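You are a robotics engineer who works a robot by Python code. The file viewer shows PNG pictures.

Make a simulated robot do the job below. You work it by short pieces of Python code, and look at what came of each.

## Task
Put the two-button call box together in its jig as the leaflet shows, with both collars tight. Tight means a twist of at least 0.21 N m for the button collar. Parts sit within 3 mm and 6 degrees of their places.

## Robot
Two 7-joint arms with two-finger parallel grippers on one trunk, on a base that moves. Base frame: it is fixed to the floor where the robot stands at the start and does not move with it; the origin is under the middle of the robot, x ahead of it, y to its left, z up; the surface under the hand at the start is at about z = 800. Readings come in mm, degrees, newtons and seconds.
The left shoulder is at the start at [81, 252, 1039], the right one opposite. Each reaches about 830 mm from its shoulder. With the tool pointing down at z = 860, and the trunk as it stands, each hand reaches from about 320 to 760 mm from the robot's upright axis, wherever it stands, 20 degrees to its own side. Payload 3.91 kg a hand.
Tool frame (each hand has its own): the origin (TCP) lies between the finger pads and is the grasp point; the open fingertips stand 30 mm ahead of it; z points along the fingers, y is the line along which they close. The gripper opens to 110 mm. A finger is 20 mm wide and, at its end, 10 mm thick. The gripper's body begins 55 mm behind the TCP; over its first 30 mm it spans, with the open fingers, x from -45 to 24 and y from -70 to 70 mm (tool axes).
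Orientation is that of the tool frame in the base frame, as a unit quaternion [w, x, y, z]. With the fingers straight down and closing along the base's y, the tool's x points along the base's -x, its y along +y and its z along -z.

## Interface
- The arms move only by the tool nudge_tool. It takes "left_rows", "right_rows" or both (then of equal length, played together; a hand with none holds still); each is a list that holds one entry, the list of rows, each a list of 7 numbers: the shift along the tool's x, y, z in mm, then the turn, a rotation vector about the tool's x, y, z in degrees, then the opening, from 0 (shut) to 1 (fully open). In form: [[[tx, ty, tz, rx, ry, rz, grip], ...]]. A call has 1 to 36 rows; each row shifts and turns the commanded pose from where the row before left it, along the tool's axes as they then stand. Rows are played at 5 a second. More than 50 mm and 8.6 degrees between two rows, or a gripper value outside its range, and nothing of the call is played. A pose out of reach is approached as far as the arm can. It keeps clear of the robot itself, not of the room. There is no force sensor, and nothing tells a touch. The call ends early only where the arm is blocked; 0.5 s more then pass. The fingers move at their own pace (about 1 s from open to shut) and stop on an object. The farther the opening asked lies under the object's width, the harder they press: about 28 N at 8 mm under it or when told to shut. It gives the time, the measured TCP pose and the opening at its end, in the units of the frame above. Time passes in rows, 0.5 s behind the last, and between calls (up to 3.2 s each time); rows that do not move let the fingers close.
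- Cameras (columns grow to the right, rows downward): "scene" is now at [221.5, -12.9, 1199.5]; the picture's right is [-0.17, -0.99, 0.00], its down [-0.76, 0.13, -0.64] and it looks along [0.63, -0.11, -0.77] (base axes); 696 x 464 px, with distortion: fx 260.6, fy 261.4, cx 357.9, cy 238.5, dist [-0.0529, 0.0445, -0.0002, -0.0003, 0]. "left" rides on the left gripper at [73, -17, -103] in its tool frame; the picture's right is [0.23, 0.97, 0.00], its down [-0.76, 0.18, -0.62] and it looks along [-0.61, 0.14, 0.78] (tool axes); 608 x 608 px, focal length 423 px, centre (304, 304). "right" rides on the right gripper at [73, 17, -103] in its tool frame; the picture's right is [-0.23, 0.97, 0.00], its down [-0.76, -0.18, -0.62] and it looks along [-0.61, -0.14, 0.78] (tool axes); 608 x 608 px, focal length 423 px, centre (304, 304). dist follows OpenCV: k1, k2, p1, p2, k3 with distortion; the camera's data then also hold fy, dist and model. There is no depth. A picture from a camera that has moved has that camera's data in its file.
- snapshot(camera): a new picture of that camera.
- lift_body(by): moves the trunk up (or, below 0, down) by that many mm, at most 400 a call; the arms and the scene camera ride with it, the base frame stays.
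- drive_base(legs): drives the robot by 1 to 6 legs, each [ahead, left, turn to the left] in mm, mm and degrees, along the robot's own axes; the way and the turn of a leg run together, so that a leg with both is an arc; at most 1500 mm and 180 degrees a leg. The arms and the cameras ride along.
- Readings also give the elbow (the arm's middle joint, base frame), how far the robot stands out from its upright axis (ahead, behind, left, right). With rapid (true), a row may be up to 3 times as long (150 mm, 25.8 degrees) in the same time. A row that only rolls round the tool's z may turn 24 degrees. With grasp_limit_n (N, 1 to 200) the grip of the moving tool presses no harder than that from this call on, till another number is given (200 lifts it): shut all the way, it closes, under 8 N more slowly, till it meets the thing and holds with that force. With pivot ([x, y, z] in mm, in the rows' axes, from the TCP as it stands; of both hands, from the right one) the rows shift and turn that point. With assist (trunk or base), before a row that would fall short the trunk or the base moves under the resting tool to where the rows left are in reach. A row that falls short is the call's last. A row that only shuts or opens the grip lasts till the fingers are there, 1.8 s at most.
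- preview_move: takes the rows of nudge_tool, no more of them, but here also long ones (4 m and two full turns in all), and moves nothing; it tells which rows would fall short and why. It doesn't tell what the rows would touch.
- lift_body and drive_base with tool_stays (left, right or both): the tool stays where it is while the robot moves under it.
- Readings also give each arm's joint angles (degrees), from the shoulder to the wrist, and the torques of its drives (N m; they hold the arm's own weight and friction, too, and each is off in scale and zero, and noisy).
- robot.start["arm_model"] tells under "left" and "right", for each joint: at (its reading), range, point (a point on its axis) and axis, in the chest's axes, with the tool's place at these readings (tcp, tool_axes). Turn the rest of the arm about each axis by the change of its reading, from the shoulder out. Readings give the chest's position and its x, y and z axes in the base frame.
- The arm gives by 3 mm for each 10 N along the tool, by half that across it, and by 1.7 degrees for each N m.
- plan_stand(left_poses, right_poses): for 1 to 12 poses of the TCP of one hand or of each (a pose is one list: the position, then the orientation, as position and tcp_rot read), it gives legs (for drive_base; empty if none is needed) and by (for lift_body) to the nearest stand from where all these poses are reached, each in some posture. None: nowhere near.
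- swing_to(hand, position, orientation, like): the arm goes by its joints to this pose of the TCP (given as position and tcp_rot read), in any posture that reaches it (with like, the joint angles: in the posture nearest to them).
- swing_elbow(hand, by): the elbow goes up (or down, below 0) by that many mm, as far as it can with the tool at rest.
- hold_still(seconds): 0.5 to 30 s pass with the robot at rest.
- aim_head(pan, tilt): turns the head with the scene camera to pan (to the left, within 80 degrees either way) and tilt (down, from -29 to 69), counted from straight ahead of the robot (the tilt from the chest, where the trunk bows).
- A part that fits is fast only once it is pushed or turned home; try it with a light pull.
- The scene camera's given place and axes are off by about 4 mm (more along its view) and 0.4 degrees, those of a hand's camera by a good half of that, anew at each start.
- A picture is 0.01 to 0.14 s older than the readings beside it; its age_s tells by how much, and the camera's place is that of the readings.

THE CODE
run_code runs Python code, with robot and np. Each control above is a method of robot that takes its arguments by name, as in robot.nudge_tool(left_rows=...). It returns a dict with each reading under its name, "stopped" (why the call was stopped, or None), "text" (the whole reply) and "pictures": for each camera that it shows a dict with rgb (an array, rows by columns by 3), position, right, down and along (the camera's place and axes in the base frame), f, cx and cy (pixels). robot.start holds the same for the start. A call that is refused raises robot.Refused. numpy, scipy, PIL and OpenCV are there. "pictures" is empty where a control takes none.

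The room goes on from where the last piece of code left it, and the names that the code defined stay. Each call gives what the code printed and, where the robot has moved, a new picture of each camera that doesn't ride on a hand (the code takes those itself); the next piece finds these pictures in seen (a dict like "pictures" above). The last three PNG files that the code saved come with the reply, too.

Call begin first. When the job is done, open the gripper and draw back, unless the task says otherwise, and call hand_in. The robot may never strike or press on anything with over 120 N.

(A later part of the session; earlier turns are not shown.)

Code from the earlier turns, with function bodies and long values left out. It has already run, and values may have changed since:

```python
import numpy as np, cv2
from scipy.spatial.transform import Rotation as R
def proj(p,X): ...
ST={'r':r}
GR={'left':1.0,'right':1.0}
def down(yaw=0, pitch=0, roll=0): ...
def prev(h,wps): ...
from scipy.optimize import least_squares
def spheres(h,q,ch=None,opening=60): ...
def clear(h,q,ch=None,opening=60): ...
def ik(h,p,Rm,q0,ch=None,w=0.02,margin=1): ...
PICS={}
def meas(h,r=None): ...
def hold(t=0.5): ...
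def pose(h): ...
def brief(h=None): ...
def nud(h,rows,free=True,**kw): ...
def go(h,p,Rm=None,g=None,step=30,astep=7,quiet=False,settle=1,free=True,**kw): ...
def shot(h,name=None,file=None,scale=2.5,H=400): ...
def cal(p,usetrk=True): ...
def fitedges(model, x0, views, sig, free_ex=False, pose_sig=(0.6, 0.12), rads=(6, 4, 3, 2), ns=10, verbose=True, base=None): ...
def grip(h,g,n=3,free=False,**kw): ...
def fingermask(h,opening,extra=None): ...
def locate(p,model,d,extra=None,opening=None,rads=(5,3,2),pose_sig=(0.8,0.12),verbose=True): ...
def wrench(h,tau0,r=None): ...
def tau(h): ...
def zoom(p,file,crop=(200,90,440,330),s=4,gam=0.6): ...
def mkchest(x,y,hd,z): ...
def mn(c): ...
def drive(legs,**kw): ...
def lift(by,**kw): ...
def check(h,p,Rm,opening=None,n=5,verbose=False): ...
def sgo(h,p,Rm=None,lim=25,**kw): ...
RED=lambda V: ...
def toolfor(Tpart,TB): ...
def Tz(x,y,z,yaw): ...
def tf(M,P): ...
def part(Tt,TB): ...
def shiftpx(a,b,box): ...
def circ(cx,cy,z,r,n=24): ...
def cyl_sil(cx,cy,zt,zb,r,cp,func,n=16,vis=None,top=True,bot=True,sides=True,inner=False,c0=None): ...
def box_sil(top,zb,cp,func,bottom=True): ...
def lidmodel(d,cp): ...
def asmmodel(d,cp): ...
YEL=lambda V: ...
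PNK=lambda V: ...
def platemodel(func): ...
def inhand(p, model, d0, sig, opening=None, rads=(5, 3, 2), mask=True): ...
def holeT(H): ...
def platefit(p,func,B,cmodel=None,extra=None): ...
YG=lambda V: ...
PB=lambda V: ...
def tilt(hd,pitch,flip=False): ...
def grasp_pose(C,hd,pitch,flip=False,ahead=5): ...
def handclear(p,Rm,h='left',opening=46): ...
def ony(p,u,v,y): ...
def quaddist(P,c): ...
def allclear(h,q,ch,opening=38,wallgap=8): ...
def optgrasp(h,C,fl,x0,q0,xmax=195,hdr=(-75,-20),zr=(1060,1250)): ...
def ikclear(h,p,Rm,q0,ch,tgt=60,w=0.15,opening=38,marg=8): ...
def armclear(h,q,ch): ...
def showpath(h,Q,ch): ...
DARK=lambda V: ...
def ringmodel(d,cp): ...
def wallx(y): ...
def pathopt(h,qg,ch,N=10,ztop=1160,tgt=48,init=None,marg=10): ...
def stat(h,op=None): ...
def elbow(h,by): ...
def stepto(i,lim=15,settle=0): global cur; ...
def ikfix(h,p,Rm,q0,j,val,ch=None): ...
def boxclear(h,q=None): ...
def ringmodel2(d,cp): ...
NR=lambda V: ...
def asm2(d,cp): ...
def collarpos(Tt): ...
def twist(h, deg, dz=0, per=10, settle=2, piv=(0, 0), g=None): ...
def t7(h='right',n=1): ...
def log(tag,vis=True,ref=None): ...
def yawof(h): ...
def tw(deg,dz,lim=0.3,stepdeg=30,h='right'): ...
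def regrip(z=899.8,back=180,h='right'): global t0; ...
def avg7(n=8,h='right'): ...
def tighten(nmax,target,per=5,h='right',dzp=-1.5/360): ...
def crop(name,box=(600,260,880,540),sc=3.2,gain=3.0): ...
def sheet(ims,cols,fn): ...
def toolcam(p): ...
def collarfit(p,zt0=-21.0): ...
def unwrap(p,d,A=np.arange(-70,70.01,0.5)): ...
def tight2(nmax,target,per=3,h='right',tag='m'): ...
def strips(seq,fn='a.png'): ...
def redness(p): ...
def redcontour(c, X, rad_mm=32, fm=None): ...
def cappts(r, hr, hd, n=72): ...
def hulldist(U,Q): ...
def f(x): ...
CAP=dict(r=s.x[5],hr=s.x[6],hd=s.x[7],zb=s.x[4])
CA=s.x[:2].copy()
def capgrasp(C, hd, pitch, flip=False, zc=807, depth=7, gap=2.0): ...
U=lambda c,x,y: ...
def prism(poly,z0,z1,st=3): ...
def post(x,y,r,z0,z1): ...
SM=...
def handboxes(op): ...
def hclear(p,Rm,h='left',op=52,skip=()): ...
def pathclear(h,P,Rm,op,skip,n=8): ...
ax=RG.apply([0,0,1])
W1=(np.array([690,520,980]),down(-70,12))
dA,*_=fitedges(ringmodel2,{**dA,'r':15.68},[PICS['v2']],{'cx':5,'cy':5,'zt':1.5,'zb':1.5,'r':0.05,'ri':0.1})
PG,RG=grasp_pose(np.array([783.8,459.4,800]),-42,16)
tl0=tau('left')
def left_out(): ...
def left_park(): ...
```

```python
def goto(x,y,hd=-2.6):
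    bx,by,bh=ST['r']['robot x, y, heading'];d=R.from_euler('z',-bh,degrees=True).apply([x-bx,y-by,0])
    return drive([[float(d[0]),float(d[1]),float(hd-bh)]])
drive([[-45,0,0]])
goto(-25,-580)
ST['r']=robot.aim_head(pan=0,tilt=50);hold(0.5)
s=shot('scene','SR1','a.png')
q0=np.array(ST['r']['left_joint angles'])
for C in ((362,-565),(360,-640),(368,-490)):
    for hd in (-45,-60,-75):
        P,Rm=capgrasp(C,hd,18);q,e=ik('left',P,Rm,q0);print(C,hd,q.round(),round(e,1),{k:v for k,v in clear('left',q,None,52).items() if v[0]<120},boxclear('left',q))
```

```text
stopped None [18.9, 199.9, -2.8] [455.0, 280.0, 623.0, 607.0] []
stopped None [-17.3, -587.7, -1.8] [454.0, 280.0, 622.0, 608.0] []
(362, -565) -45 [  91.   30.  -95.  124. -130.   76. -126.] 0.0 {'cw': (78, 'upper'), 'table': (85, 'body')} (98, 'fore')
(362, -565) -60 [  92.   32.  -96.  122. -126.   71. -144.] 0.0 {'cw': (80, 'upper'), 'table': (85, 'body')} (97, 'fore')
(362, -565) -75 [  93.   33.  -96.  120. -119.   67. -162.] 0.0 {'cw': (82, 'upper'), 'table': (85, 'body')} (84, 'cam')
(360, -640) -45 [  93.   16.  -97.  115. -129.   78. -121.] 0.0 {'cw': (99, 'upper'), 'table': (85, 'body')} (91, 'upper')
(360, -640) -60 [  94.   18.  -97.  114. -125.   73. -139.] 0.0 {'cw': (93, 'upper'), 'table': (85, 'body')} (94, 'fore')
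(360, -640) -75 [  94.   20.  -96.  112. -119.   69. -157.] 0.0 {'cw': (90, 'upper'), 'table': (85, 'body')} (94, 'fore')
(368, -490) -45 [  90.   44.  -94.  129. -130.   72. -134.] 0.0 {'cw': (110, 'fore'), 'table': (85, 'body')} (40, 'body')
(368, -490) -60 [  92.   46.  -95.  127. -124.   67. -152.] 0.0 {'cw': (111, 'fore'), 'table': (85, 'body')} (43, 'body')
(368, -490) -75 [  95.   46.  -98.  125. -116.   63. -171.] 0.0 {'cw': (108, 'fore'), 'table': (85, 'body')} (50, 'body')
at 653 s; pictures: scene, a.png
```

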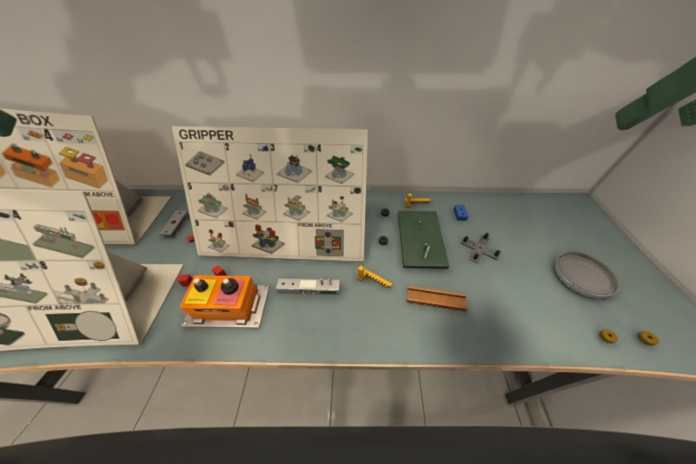

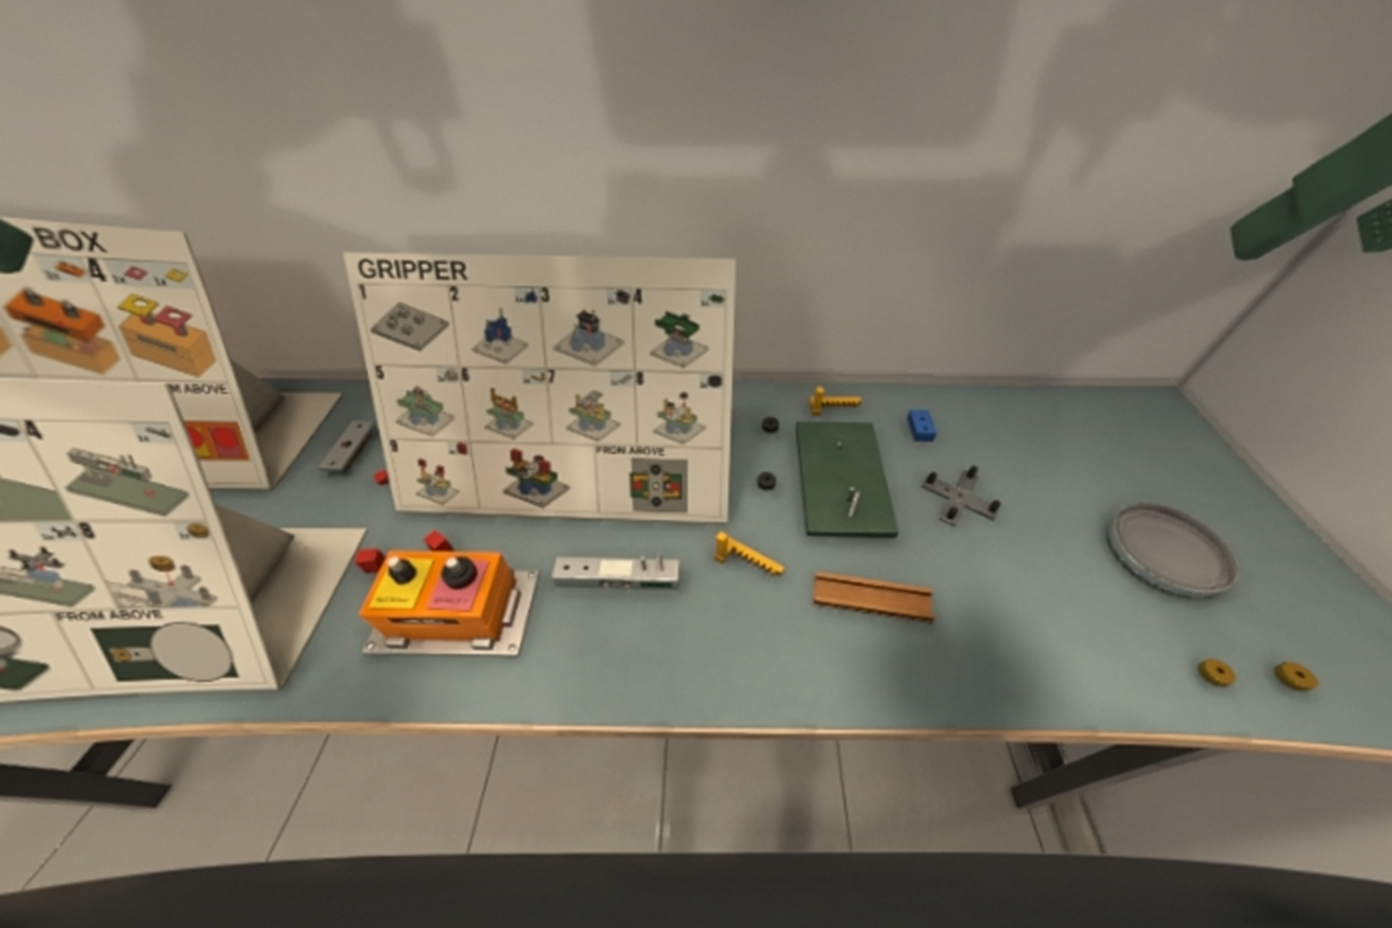

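```python
def setdown_path(PS,RS):
    sgo('left',[400,-430,1150],down(-25,20))
    sgo('left',[PS[0]+10,PS[1]+10,1000],RS); print(boxclear('left'))
    sgo('left',PS+[0,0,40],RS); print(boxclear('left'))
    sgo('left',PS+[0,0,5],RS,step=10,settle=2); print(boxclear('left'))
def touchdown(h,zmin,st=1.0,flim=2.5):
    tb=[]
    for i in range(3): hold(0.5);tb.append(tau(h))
    tb=np.mean(tb,0);p,Rm=pose(h)
    while p[2]-st>=zmin-0.01:
        p=p-[0,0,st];go(h,p,Rm,free=False,quiet=True,settle=1);F=wrench(h,tb);print('z',p[2].round(1),'mz',meas(h)[0][2],'F',F)
        if F[2]<-flim: return True
    return False
PS,RS=grasp_pose(np.array([368,-535,800]),-60,16)
setdown_path(PS,RS)
a=shot('left','w0','a.png')
```

```text
t=655.2 left cmd=[ 400.75 -428.95 1150.1 ] [-24.85  20.02   0.06] dev=[0.25 0.95 0.2 ] [-0.03 -0.01  0.1 ] open=30.2 q=[125, 49, -69, 126, -83, 98, -125] tau=[11.42, 0.73, 10.0, -5.43, -0.41, -0.21, 0.16]
   min clear ('cw', 185, 'finger') now ('cw', 197, 'upper')
t=657.1 left cmd=[ 374.52 -519.8  1000.19] [-60.08  15.99  -0.  ] dev=[-0.32 -0.3   0.41] [ 0.2  -0.07 -0.12] open=30.2 q=[109, 38, -81, 128, -98, 84, -148] tau=[12.59, 1.6, 10.53, -2.05, -0.36, -0.26, 0.21]
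   min clear ('cw', 118, 'upper') now ('cw', 120, 'upper')
(155, 'finger')
t=658.5 left cmd=[ 364.66 -530.06  873.31] [-60.02  16.    -0.02] dev=[-0.46 -1.04 -0.91] [ 0.2  -0.07 -0.07] open=30.2 q=[96, 36, -91, 126, -118, 76, -147] tau=[12.33, 2.39, 10.67, 1.4, -0.22, -0.25, 0.15]
   min clear ('cw', 95, 'upper') now ('cw', 88, 'upper')
(100, 'body')
t=659.9 left cmd=[ 365.15 -529.48  838.35] [-60.05  15.98   0.06] dev=[ 0.45  0.18 -0.65] [ 0.16 -0.02 -0.17] open=30.2 q=[92, 36, -93, 124, -122, 73, -148] tau=[11.85, 1.82, 10.25, 1.21, -0.27, -0.16, 0.21]
   min clear ('cw', 86, 'upper') now ('cw', 85, 'upper')
(88, 'body')
at 660 s; pictures: scene, a.png
```

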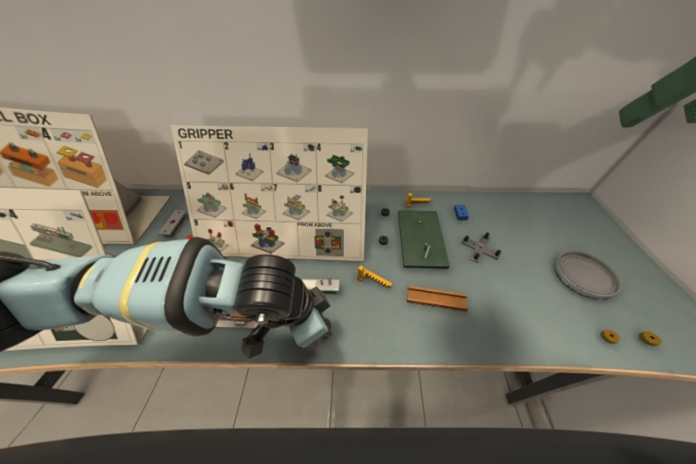

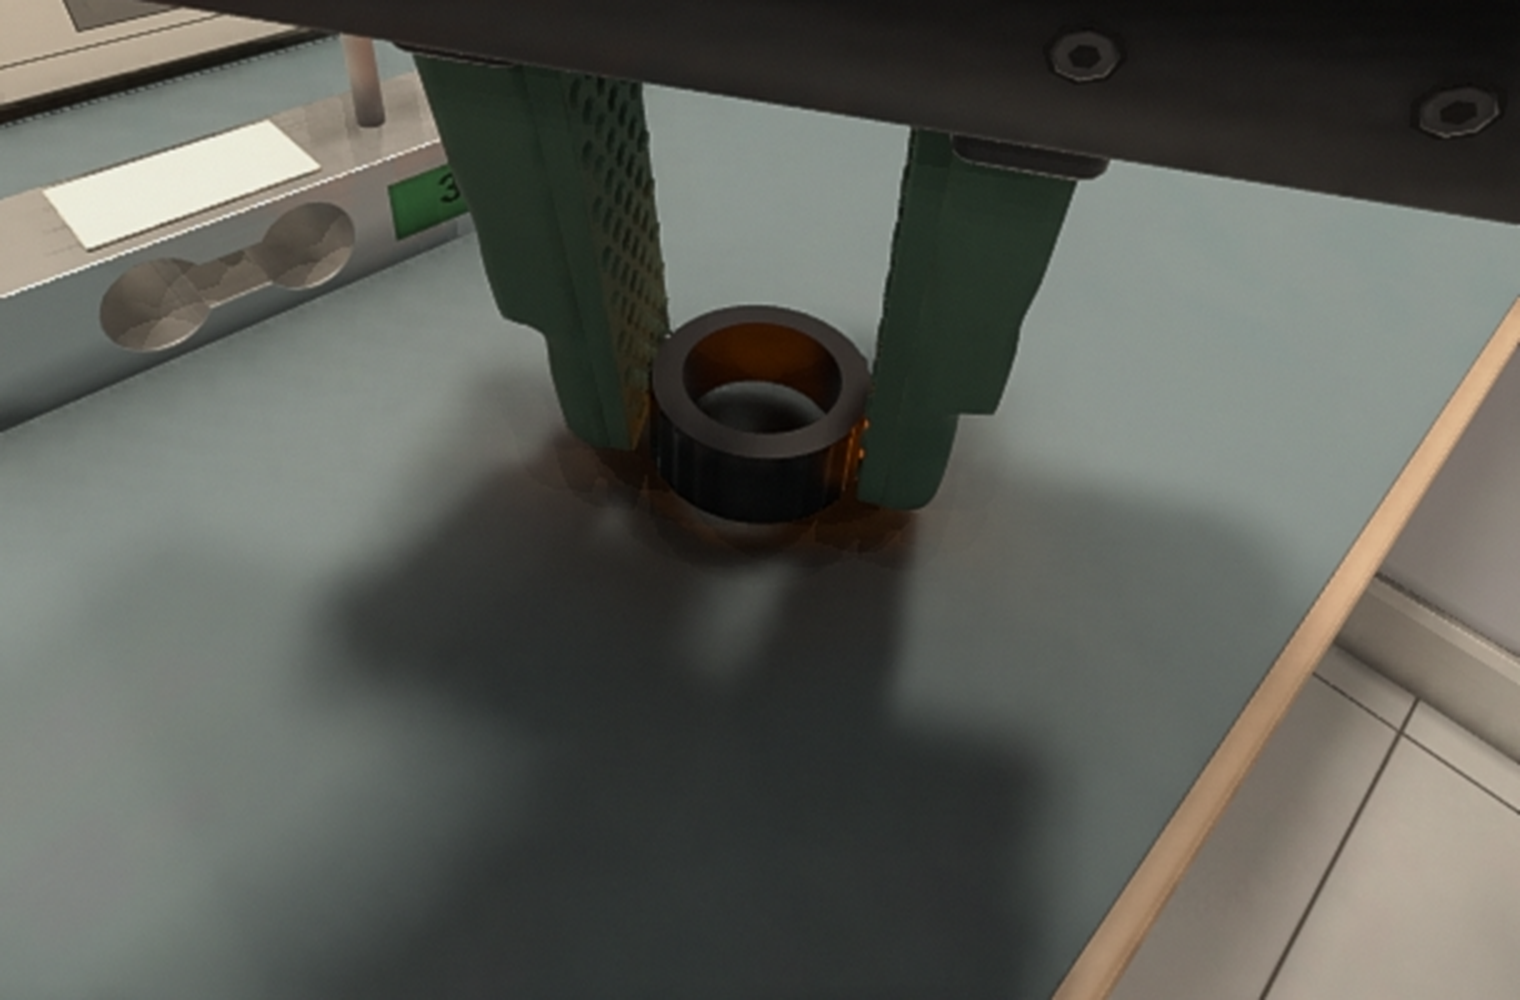

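```python
print(touchdown('left',832.3))
p,Rm=pose('left')
grip('left',46/110,n=4)
sgo('left',p+[0,0,45],Rm,step=12)
a=shot('left','w1','a.png')
dA,*_=fitedges(ringmodel2,{**dA,'cx':368,'cy':-535,'zt':812.5,'zb':800},[a],{'cx':5,'cy':5,'zt':0.5,'zb':0.5,'r':0.05,'ri':0.1})
def setdown_back():
    p,Rm=pose('left')
    sgo('left',[p[0]+10,p[1]+10,1000],Rm)
    sgo('left',[400,-430,1150],down(-25,20))
    bx,by,_=ST['r']['robot x, y, heading']
    sgo('left',[bx+420,by+310,1235],down(-2.6,25))
    for h in ('left','right'):
        S=spheres(h,ST['r'][h+'_joint angles'],opening=46);m=S[:,0]+S[:,3]>300;print(h,'lowest ahead',(S[m,2]-S[m,3]).min(),'max x',(S[:,0]+S[:,3]).max(),ST['r'][h+'_elbow'])
setdown_back()
```

```text
z 837.4 mz 837.1 F [-0.25  0.58  0.95]
z 836.4 mz 836.1 F [ 0.19 -0.42 -0.56]
z 835.4 mz 836.1 F [ 0.48 -0.72 -1.29]
z 834.4 mz 835.2 F [ 0.63 -0.75 -1.27]
z 833.4 mz 835.2 F [-0.21  0.1   0.21]
z 832.4 mz 833.5 F [ 0.6  -1.29 -3.13]
True
t=665.9 left cmd=[ 365.15 -529.48  832.35] [-60.05  15.98   0.06] dev=[1.45 0.48 1.15] [0.12 0.04 0.34] open=46.5 q=[92, 36, -93, 123, -123, 73, -148] tau=[12.03, 2.12, 10.32, 1.55, -0.24, -0.24, 0.14]
t=667.1 left cmd=[ 365.5  -529.5   877.24] [-59.99  15.98   0.07] dev=[ 1.2  -0.2  -0.44] [0.11 0.05 0.28] open=46.5 q=[97, 36, -91, 126, -117, 76, -147] tau=[12.35, 1.52, 10.77, 0.57, -0.17, -0.18, 0.13]
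   min clear ('cw', 86, 'upper') now ('cw', 91, 'upper')
n [46] med|e| 0.21 cx=368.96±0.66 cy=-535.36±0.68 zt=812.43±0.34 zb=800.33±0.39 r=15.70±0.05 ri=11.45±0.09
t=668.7 left cmd=[ 375.63 -519.43  999.92] [-59.95  15.96   0.07] dev=[ 0.57  0.43 -0.42] [0.1  0.03 0.23] open=46.5 q=[109, 38, -80, 128, -98, 85, -148] tau=[12.22, 1.1, 10.47, -2.38, -0.36, -0.26, 0.21]
   min clear ('cw', 95, 'upper') now ('cw', 114, 'upper')
t=670.4 left cmd=[ 399.92 -429.88 1149.81] [-24.98  20.02  -0.01] dev=[-0.22  0.38 -1.21] [-0.08 -0.14  0.1 ] open=46.5 q=[127, 49, -70, 126, -82, 98, -124] tau=[11.51, -0.42, 9.76, -5.42, -0.5, -0.17, 0.08]
   min clear ('cw', 130, 'upper') now ('cw', 195, 'upper')
t=672.1 left cmd=[ 403.11 -277.81 1235.1 ] [-2.67 24.97  0.03] dev=[ 0.99 -2.09  0.  ] [-0.22  0.13 -0.21] open=46.5 q=[134, 66, -63, 118, -81, 110, -127] tau=[9.6, -2.67, 7.94, -5.52, -0.58, -0.17, 0.2]
   min clear ('cw', 174, 'finger') now ('cw', 174, 'finger')
left lowest ahead 1205.0116598532968 max x 423.38420380306695 [203.3, -54.4, 1229.6]
right lowest ahead 1201.0037271239307 max x 420.78646609660683 [159.7, -1136.7, 1264.1]
at 672 s; pictures: scene, a.png
```

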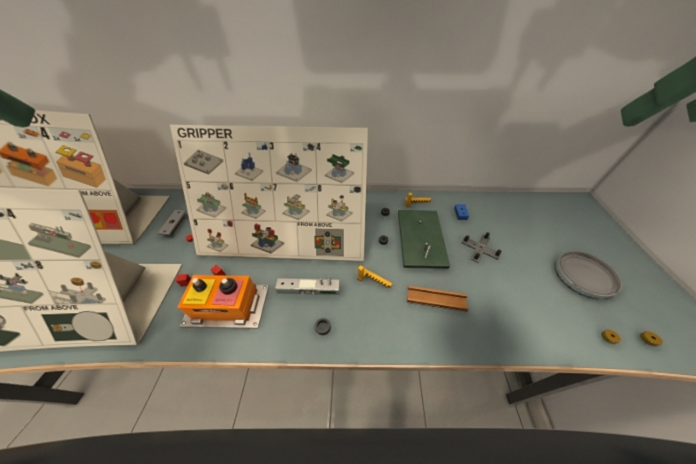

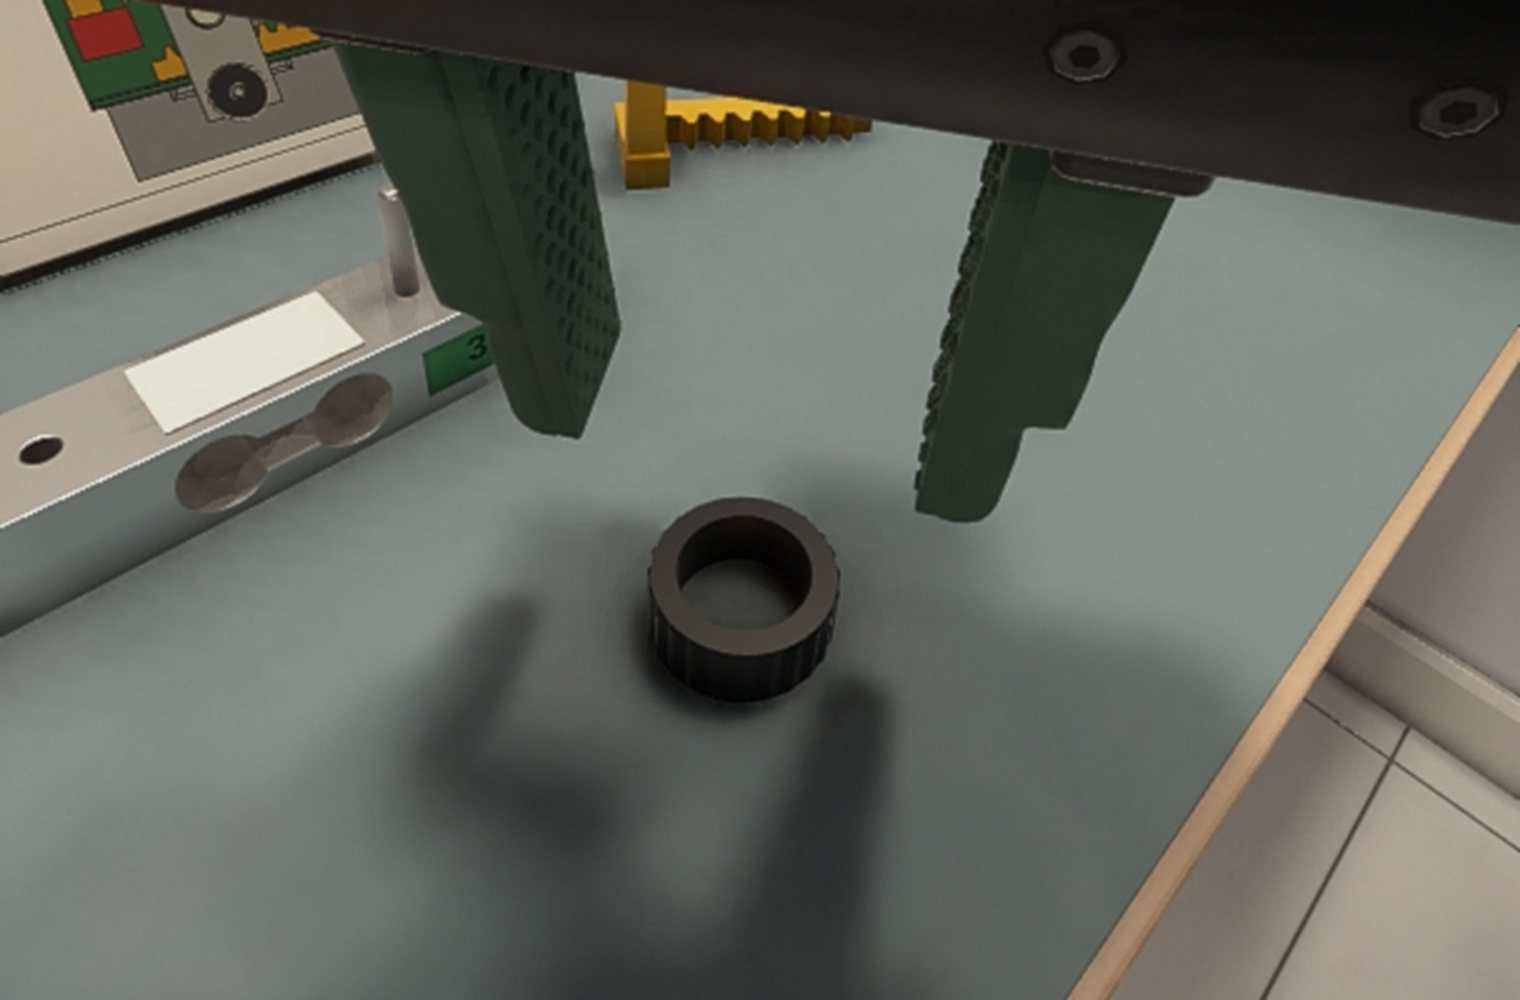

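```python
COLA=np.array([dA['cx'],dA['cy']]);SM.pop('colA')
goto(12,188)
goto(60,198)
ST['r']=robot.aim_head(pan=35,tilt=35);hold(0.5)
sgo('left',[520,520,1110],down(-2.6,12))
sgo('left',[570,538,1010],down(-2.6,0),g=56/110)
rows=[[0,0,0,0,0,-15,GR['left']]]*18+[[0,0,0,0,0,-2.6,GR['left']]]
r=robot.preview_move(left_rows=[rows]);print(r['text']);assert 'every row' in r['text']
nud('left',rows+[[0,0,0,0,0,0,GR['left']]]*2);brief('left')
PG,RG=capgrasp(CA,-80,20);ax=RG.apply([0,0,1])
W2=(PG-ax*100,RG);print(pathclear('left',*W2,56,()),W2[0])
prev('left',[W2,(PG,RG)])
sgo('left',[660,490,980],down(-85,12))
a=shot('left','x0')
sgo('left',*W2)
a=shot('left','x1','a.png')
```

```text
stopped None [12.1, 190.7, -2.1] [454.0, 282.0, 619.0, 607.0] []
stopped None [57.5, 198.4, -2.5] [453.0, 283.0, 618.0, 607.0] []
t=686.7 left cmd=[ 519.5   521.08 1109.27] [-2.39 12.02  0.11] dev=[-0.5   0.72 -0.77] [-0.   -0.15  0.19] open=46.5 q=[122, 69, -73, 118, -86, 102, -130] tau=[10.18, 0.45, 10.93, -3.66, -0.32, -0.16, 0.2]
   min clear ('cw', 229, 'body') now ('cw', 230, 'body')
t=688.1 left cmd=[ 570.66  537.58 1009.67] [-2.64  0.03 -0.07] dev=[ 1.14 -0.38 -0.67] [-0.04  0.14  0.  ] open=56.3 q=[111, 62, -78, 102, -90, 99, -141] tau=[12.46, 2.03, 11.93, -1.85, -0.11, 0.0, 0.23]
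   min clear ('blue', 169, 'finger') now ('blue', 168, 'finger')
every row is in reach
t=692.4 left cmd=[ 570.55  537.88 1009.89] [-89.98   0.02   0.04] dev=[-0.35  0.52  0.61] [ 0.1  -0.05  0.14] open=56.3 q=[111, 62, -78, 102, -90, 98, 132] tau=[12.39, 2.68, 12.18, -2.0, -0.14, -0.05, 0.08]
(58, 'blue', 'finger', np.float64(0.875)) [679.89 476.92 927.58]
every row is in reach
t=693.8 left cmd=[659.47 489.76 980.06] [-85.03  12.02  -0.06] dev=[-1.57 -0.46  0.64] [-0.01  0.14 -0.01] open=56.3 q=[106, 49, -76, 79, -87, 90, 128] tau=[14.8, 3.17, 11.49, -0.85, -0.02, -0.22, 0.21]
   min clear ('cb', 91, 'body') now ('cb', 92, 'body')
t=694.8 left cmd=[679.79 477.01 927.78] [-80.02  19.99   0.02] dev=[-0.59  0.39  0.92] [ 0.05 -0.05 -0.09] open=56.3 q=[102, 47, -77, 74, -84, 79, 127] tau=[15.3, 4.22, 11.36, -0.57, 0.13, -0.28, 0.2]
   min clear ('blue', 61, 'finger') now ('blue', 61, 'finger')
at 695 s; pictures: scene, a.png
```

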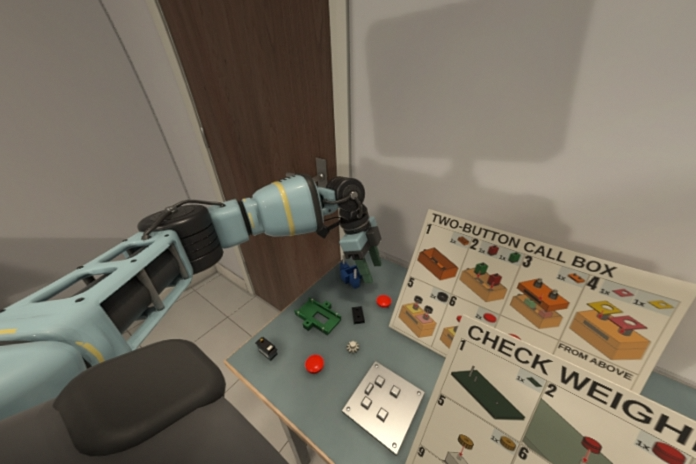

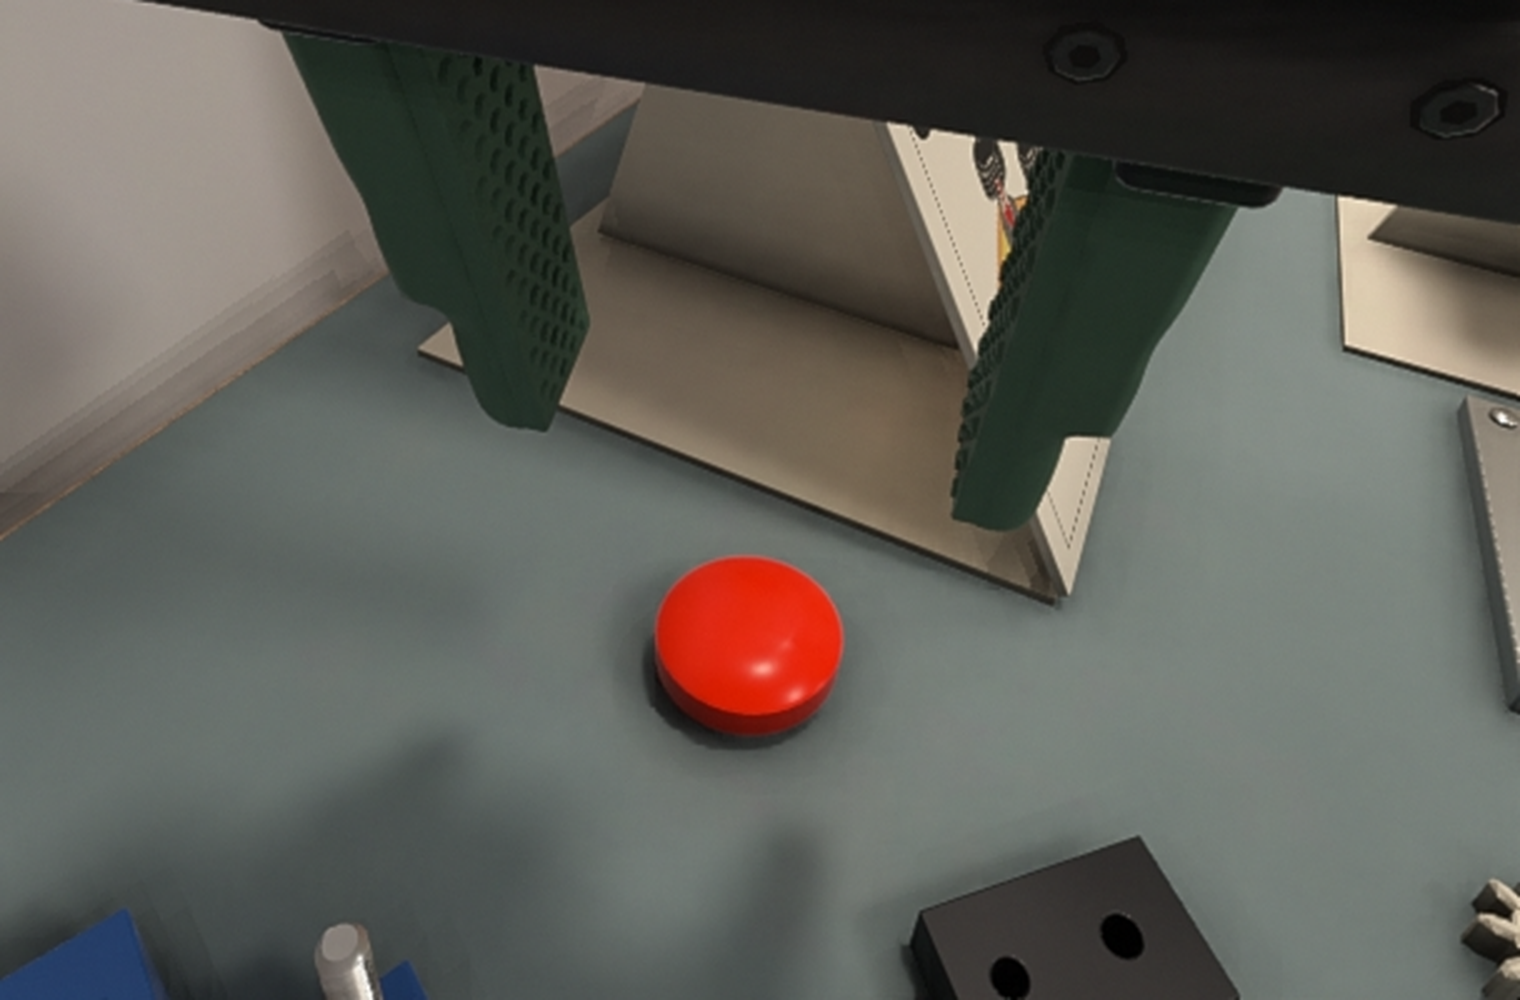

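```python
def capfit(names,C0,zb0=803.2,shape=None,zsig=3,ssig=(0.02,0.02,0.02),psig=0.5,verbose=True,op=None):
    shape=shape or (CAP['r'],CAP['hr'],CAP['hd']);ob=[]
    for nm in names:
        p=PICS[nm] if isinstance(nm,str) else nm;c=cal(p);Q=redcontour(c,(*C0,zb0+10),fm=fingermask(p['hand'],op or ST['r'][p['hand']+'_opening']));ob.append((c,Q))
    def f(x):
        out=[hulldist(proj(c,cappts(*x[3:6])+x[:3]+x[6+3*i:9+3*i]),Q) for i,(c,Q) in enumerate(ob) if len(Q)]
        return np.r_[np.concatenate(out),(x[2]-zb0)/zsig,(x[3:6]-shape)/ssig,x[6:]/psig]
    s=least_squares(f,np.r_[C0,zb0,shape,np.zeros(3*len(ob))],loss='soft_l1');sd=np.sqrt(np.diag(np.linalg.pinv(s.jac.T@s.jac)))
    if verbose: print([len(o[1]) for o in ob],'cap',s.x[:6].round(2),'±',sd[:6].round(2),'med',np.median(abs(s.fun)).round(2))
    return s.x[:6]
x=capfit(['x0','x1'],CA,ssig=(1,1,1))
PG,RG=capgrasp(x[:2],-80,20)
print(pathclear('left',PG,RG,56,('capA',)))
sgo('left',PG-ax*25,RG,lim=20,step=15,settle=2)
a=shot('left','x2','a.png')
x=capfit(['x0','x1','x2'],x[:2],ssig=(1,1,1))
x=capfit(['x0','x1','x2','u3','u2'],x[:2],ssig=(1,1,1),psig=1.5)
```

```text
[84, 105] cap [688.01 436.58 804.08  19.56   7.53   7.  ] ± [0.72 1.62 2.48 0.23 0.38 1.  ] med 0.23
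(29, 'cbbase', 'finger', np.float64(1.0))
t=696.2 left cmd=[685.06 452.62 857.25] [-80.05  20.     0.  ] dev=[-0.36 -0.32  0.85] [ 0.14  0.   -0.23] open=56.3 q=[96, 42, -78, 69, -86, 72, 125] tau=[15.91, 4.86, 10.82, 0.1, 0.2, -0.24, 0.21]
   min clear ('cb', 41, 'finger') now ('cb', 41, 'finger')
[84, 105, 135] cap [687.1  438.14 806.48  19.37   7.46   7.  ] ± [0.56 1.06 1.43 0.16 0.22 1.  ] med 0.15
[84, 105, 135, 95, 54] cap [687.59 436.41 803.7   19.51   7.73   6.9 ] ± [1.06 0.99 1.28 0.14 0.17 0.33] med 0.19
at 696 s; pictures: scene, a.png
```

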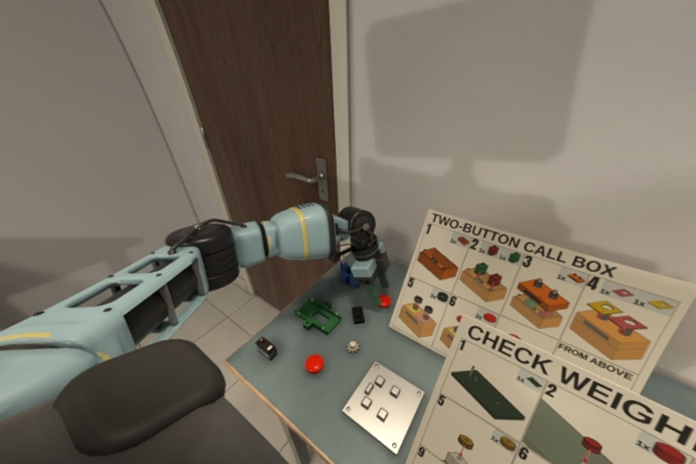

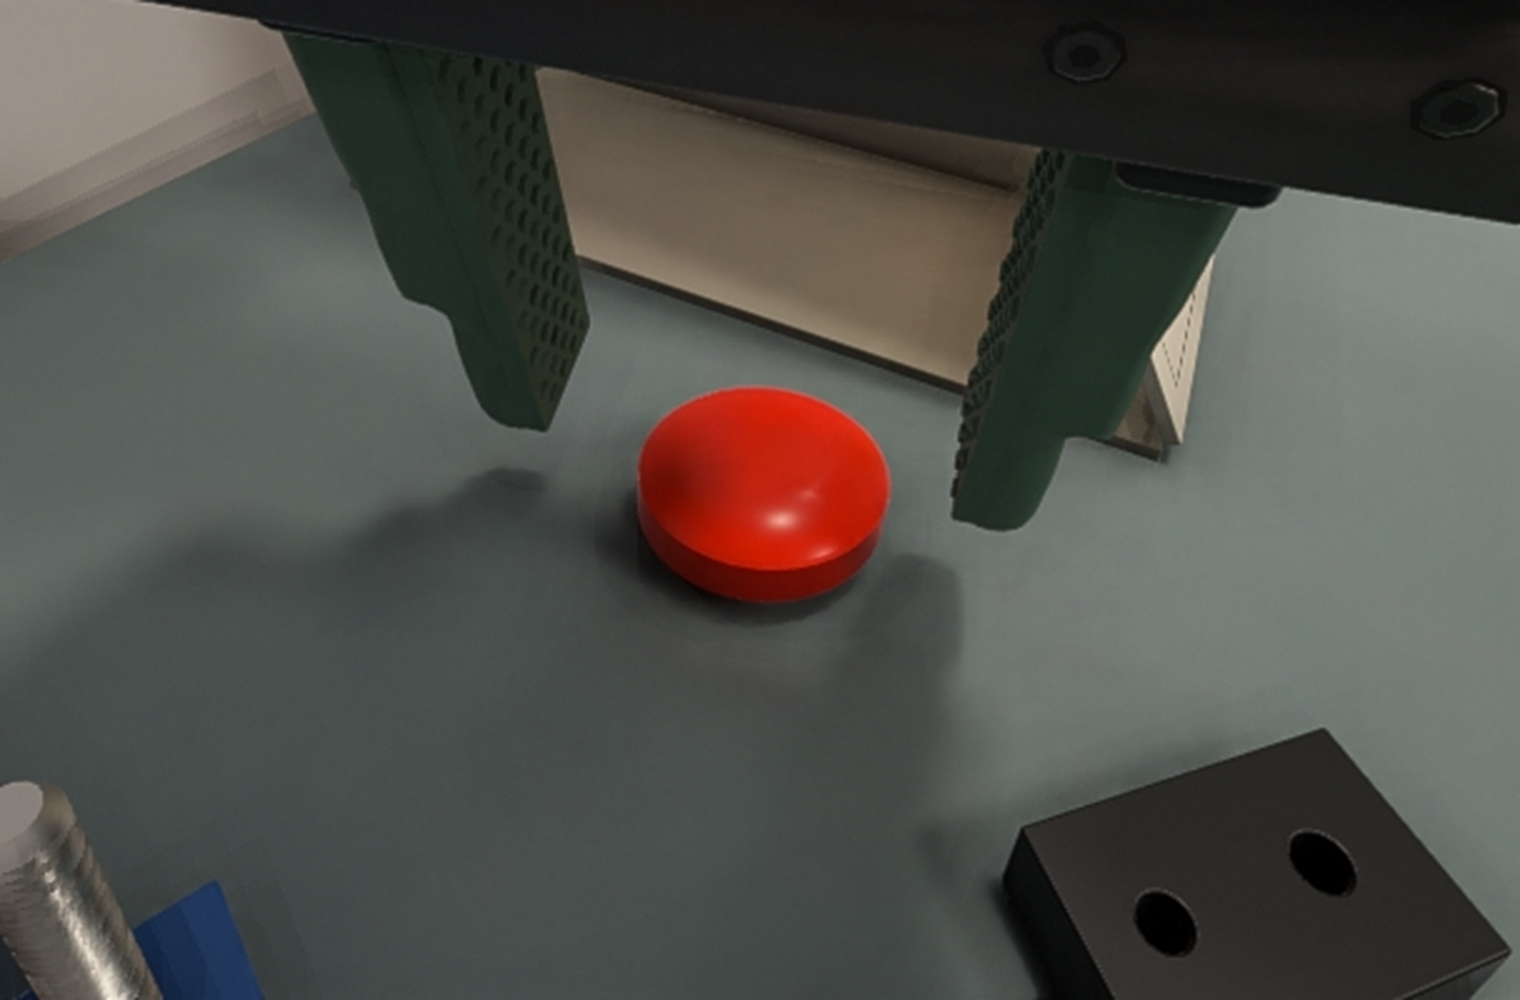

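```python
CAP.update(r=19.5,hr=7.6,hd=6.9,zb=804.5)
PG,RG=capgrasp((687.3,437.0),-80,20,depth=10)
tl0=tau('left')
sgo('left',PG,RG,lim=20,step=8,settle=2); print(wrench('left',tl0))
a=shot('left','x3')
grip('left',0,n=5,grasp_limit_n=15)
a=shot('left','x4','a.png')
if 36<ST['r']['left_opening']<42:
    sgo('left',PG-ax*25,RG,lim=20,step=8,settle=1)
    sgo('left',PG-ax*100,RG,lim=20,step=15,settle=1)
    a=shot('left','x5','b.png')
```

```text
t=697.5 left cmd=[685.97 444.04 833.54] [-80.02  19.95  -0.  ] dev=[-0.57  1.26 -0.04] [ 0.09 -0.01 -0.25] open=56.3 q=[94, 40, -79, 67, -87, 70, 125] tau=[15.6, 3.89, 10.33, -0.13, 0.11, -0.28, 0.2]
   min clear ('cb', 34, 'finger') now ('cb', 35, 'finger')
[ 0.6  -0.46 -1.63]
t=699.7 left cmd=[685.97 444.04 833.54] [-80.02  19.95  -0.  ] dev=[-0.67  1.06 -0.34] [ 0.09 -0.01 -0.25] open=38.9 q=[94, 40, -79, 67, -87, 70, 125] tau=[16.23, 4.3, 10.63, -0.15, 0.24, -0.16, 0.16]
t=701.2 left cmd=[684.59 451.99 857.2 ] [-80.04  20.     0.  ] dev=[-0.19 -0.89  0.7 ] [ 0.14  0.   -0.24] open=38.9 q=[96, 42, -78, 70, -87, 72, 125] tau=[16.05, 3.8, 10.77, -0.65, 0.23, -0.2, 0.14]
   min clear ('cb', 39, 'body') now ('cb', 44, 'finger')
t=702.5 left cmd=[680.2  477.35 927.74] [-80.03  19.99   0.01] dev=[ 0.2  -0.45  1.36] [ 0.13  0.01 -0.25] open=38.9 q=[101, 47, -76, 73, -84, 79, 126] tau=[15.65, 3.21, 11.3, -1.1, 0.32, -0.16, 0.07]
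   min clear ('cb', 47, 'finger') now ('blue', 61, 'finger')
at 703 s; pictures: scene, a.png, b.png
```

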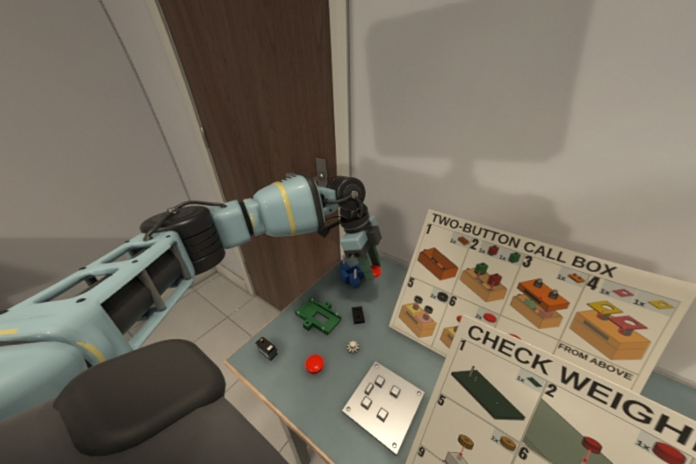

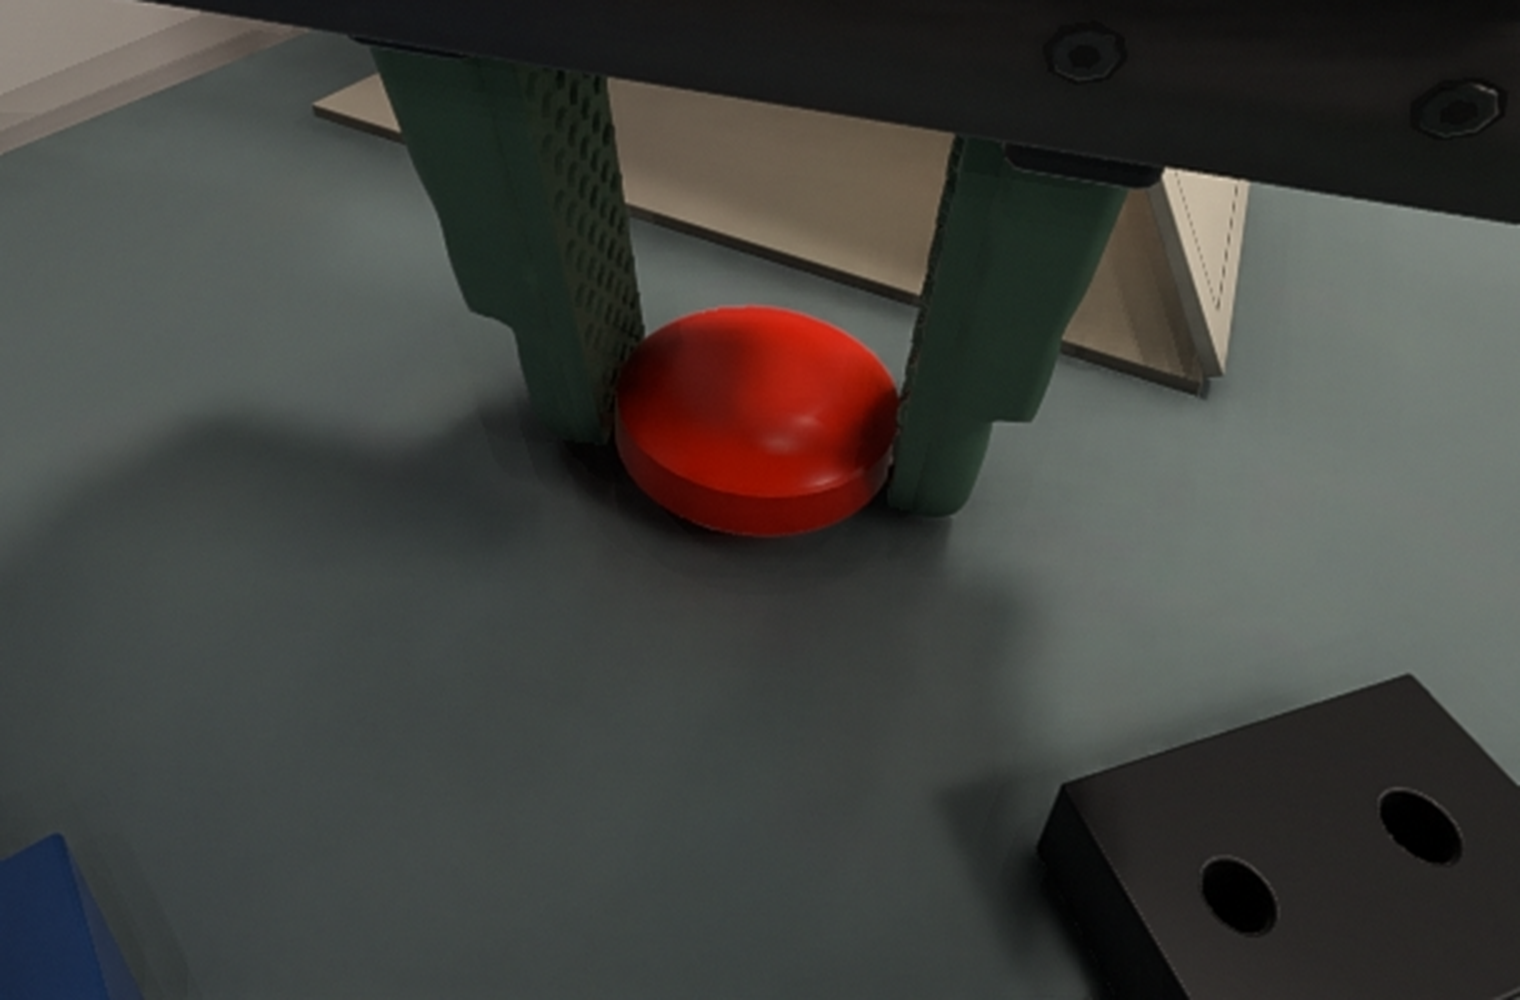

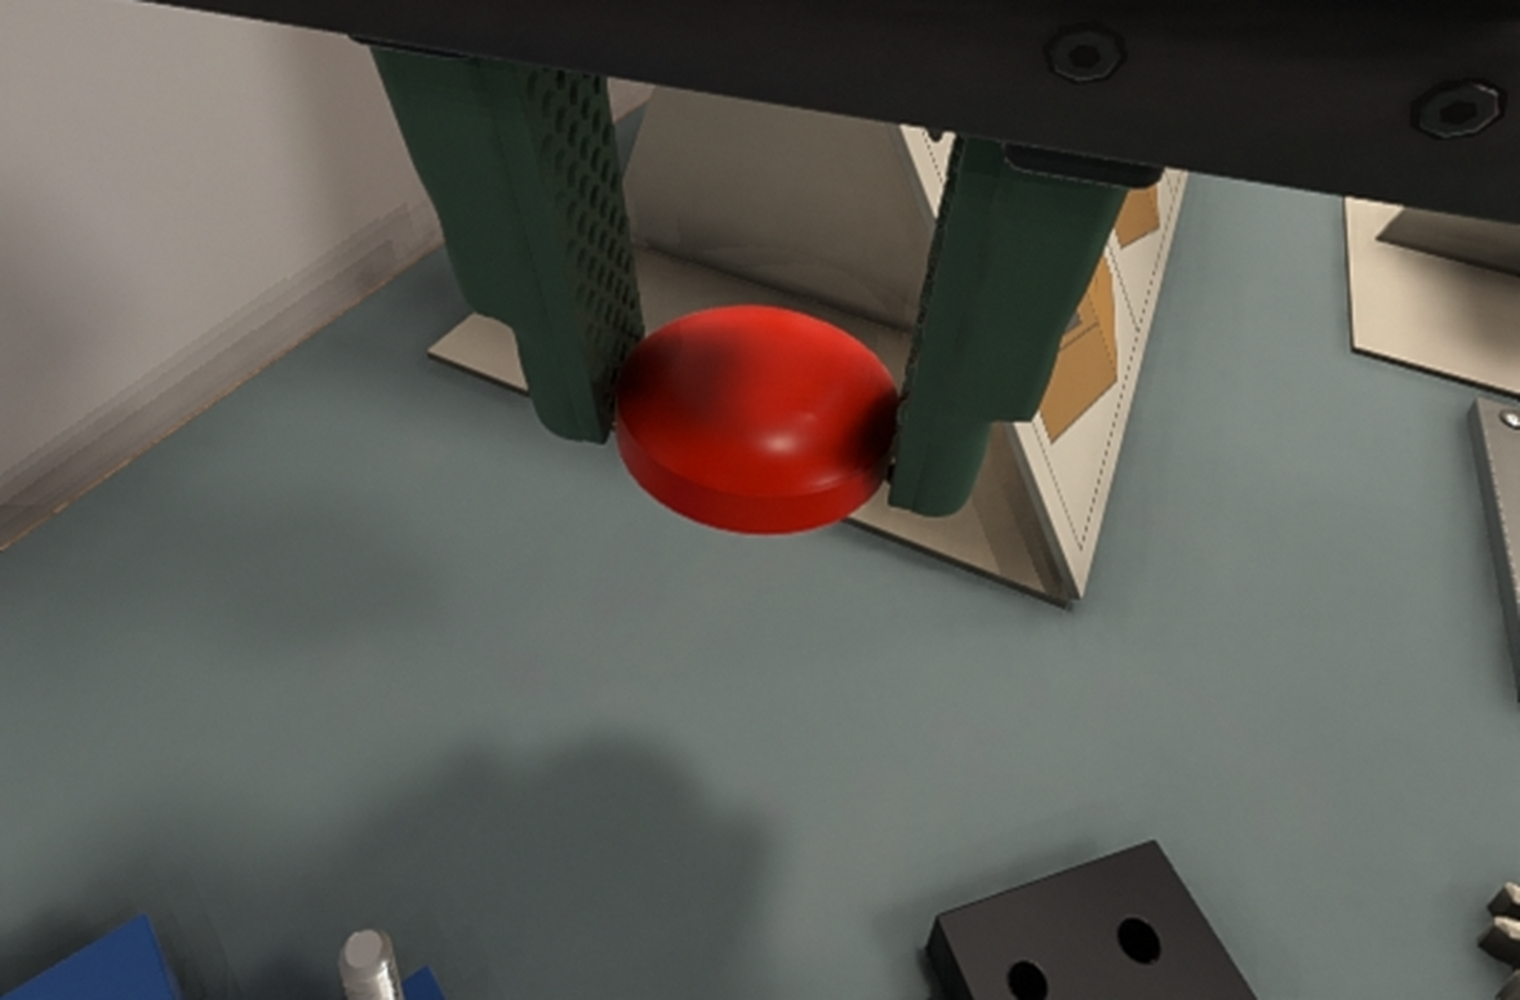

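```python
SM.pop('capA')
W1=(np.array([660,490,980]),down(-85,12))
left_out()
a=shot('left','x6','a.png')
if 36<ST['r']['left_opening']<42:
    drive([[-45,0,0]])
    goto(-25,-585)
    ST['r']=robot.aim_head(pan=0,tilt=50);hold(0.5)
    a=shot('left','x7','b.png')
```

```text
(59, 'blue', 'finger', np.float64(0.0))
t=703.6 left cmd=[660.12 490.04 979.86] [-85.01  12.01  -0.01] dev=[ 1.18  0.46 -1.36] [-0.1   0.08 -0.19] open=38.9 q=[108, 49, -79, 79, -86, 88, 127] tau=[14.97, 2.71, 11.96, -1.01, 0.03, -0.19, 0.23]
   min clear ('blue', 65, 'finger') now ('cb', 91, 'body')
t=705.0 left cmd=[ 569.85  537.99 1010.1 ] [-89.96   0.01   0.  ] dev=[-1.25  0.31  1.2 ] [-0.07 -0.08  0.45] open=38.9 q=[112, 63, -79, 102, -89, 98, 132] tau=[12.34, 1.91, 11.87, -2.58, -0.12, -0.08, 0.18]
   min clear ('blue', 100, 'finger') now ('blue', 150, 'finger')
every row is in reach
t=709.3 left cmd=[ 569.78  537.97 1010.17] [-2.55 -0.   -0.01] dev=[-0.78 -0.17  0.83] [-0.1   0.    0.03] open=38.9 q=[110, 62, -77, 102, -90, 99, -140] tau=[12.19, 2.21, 12.01, -2.07, -0.06, 0.0, 0.19]
t=710.9 left cmd=[ 498.05  508.43 1110.09] [-2.59 11.95  0.01] dev=[ 3.25 -0.43 -0.09] [0.15 0.24 0.07] open=38.9 q=[120, 69, -70, 122, -84, 103, -126] tau=[9.69, -0.15, 10.06, -4.51, -0.24, -0.14, 0.09]
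   min clear ('blue', 191, 'finger') now ('cw', 221, 'body')
t=712.6 left cmd=[ 477.97  508.4  1235.2 ] [-2.58 24.96 -0.  ] dev=[ 1.23 -0.9   1.5 ] [-0.26  0.12  0.06] open=38.9 q=[137, 67, -64, 120, -79, 110, -124] tau=[8.69, -2.38, 8.23, -5.79, -0.52, -0.28, 0.14]
   min clear ('cw', 230, 'finger') now ('cw', 270, 'finger')
left lowest ahead 1146.3407934284435 max x 498.21557191588647 [285.8, 732.6, 1228.4]
right lowest ahead 1201.778392076008 max x 499.633213082379 [234.1, -348.7, 1261.8]
stopped None [17.4, 200.9, -2.8] [455.0, 282.0, 621.0, 607.0] []
stopped None [-41.5, -596.9, -4.2] [454.0, 282.0, 621.0, 607.0] []
at 726 s; pictures: scene, a.png, b.png
```

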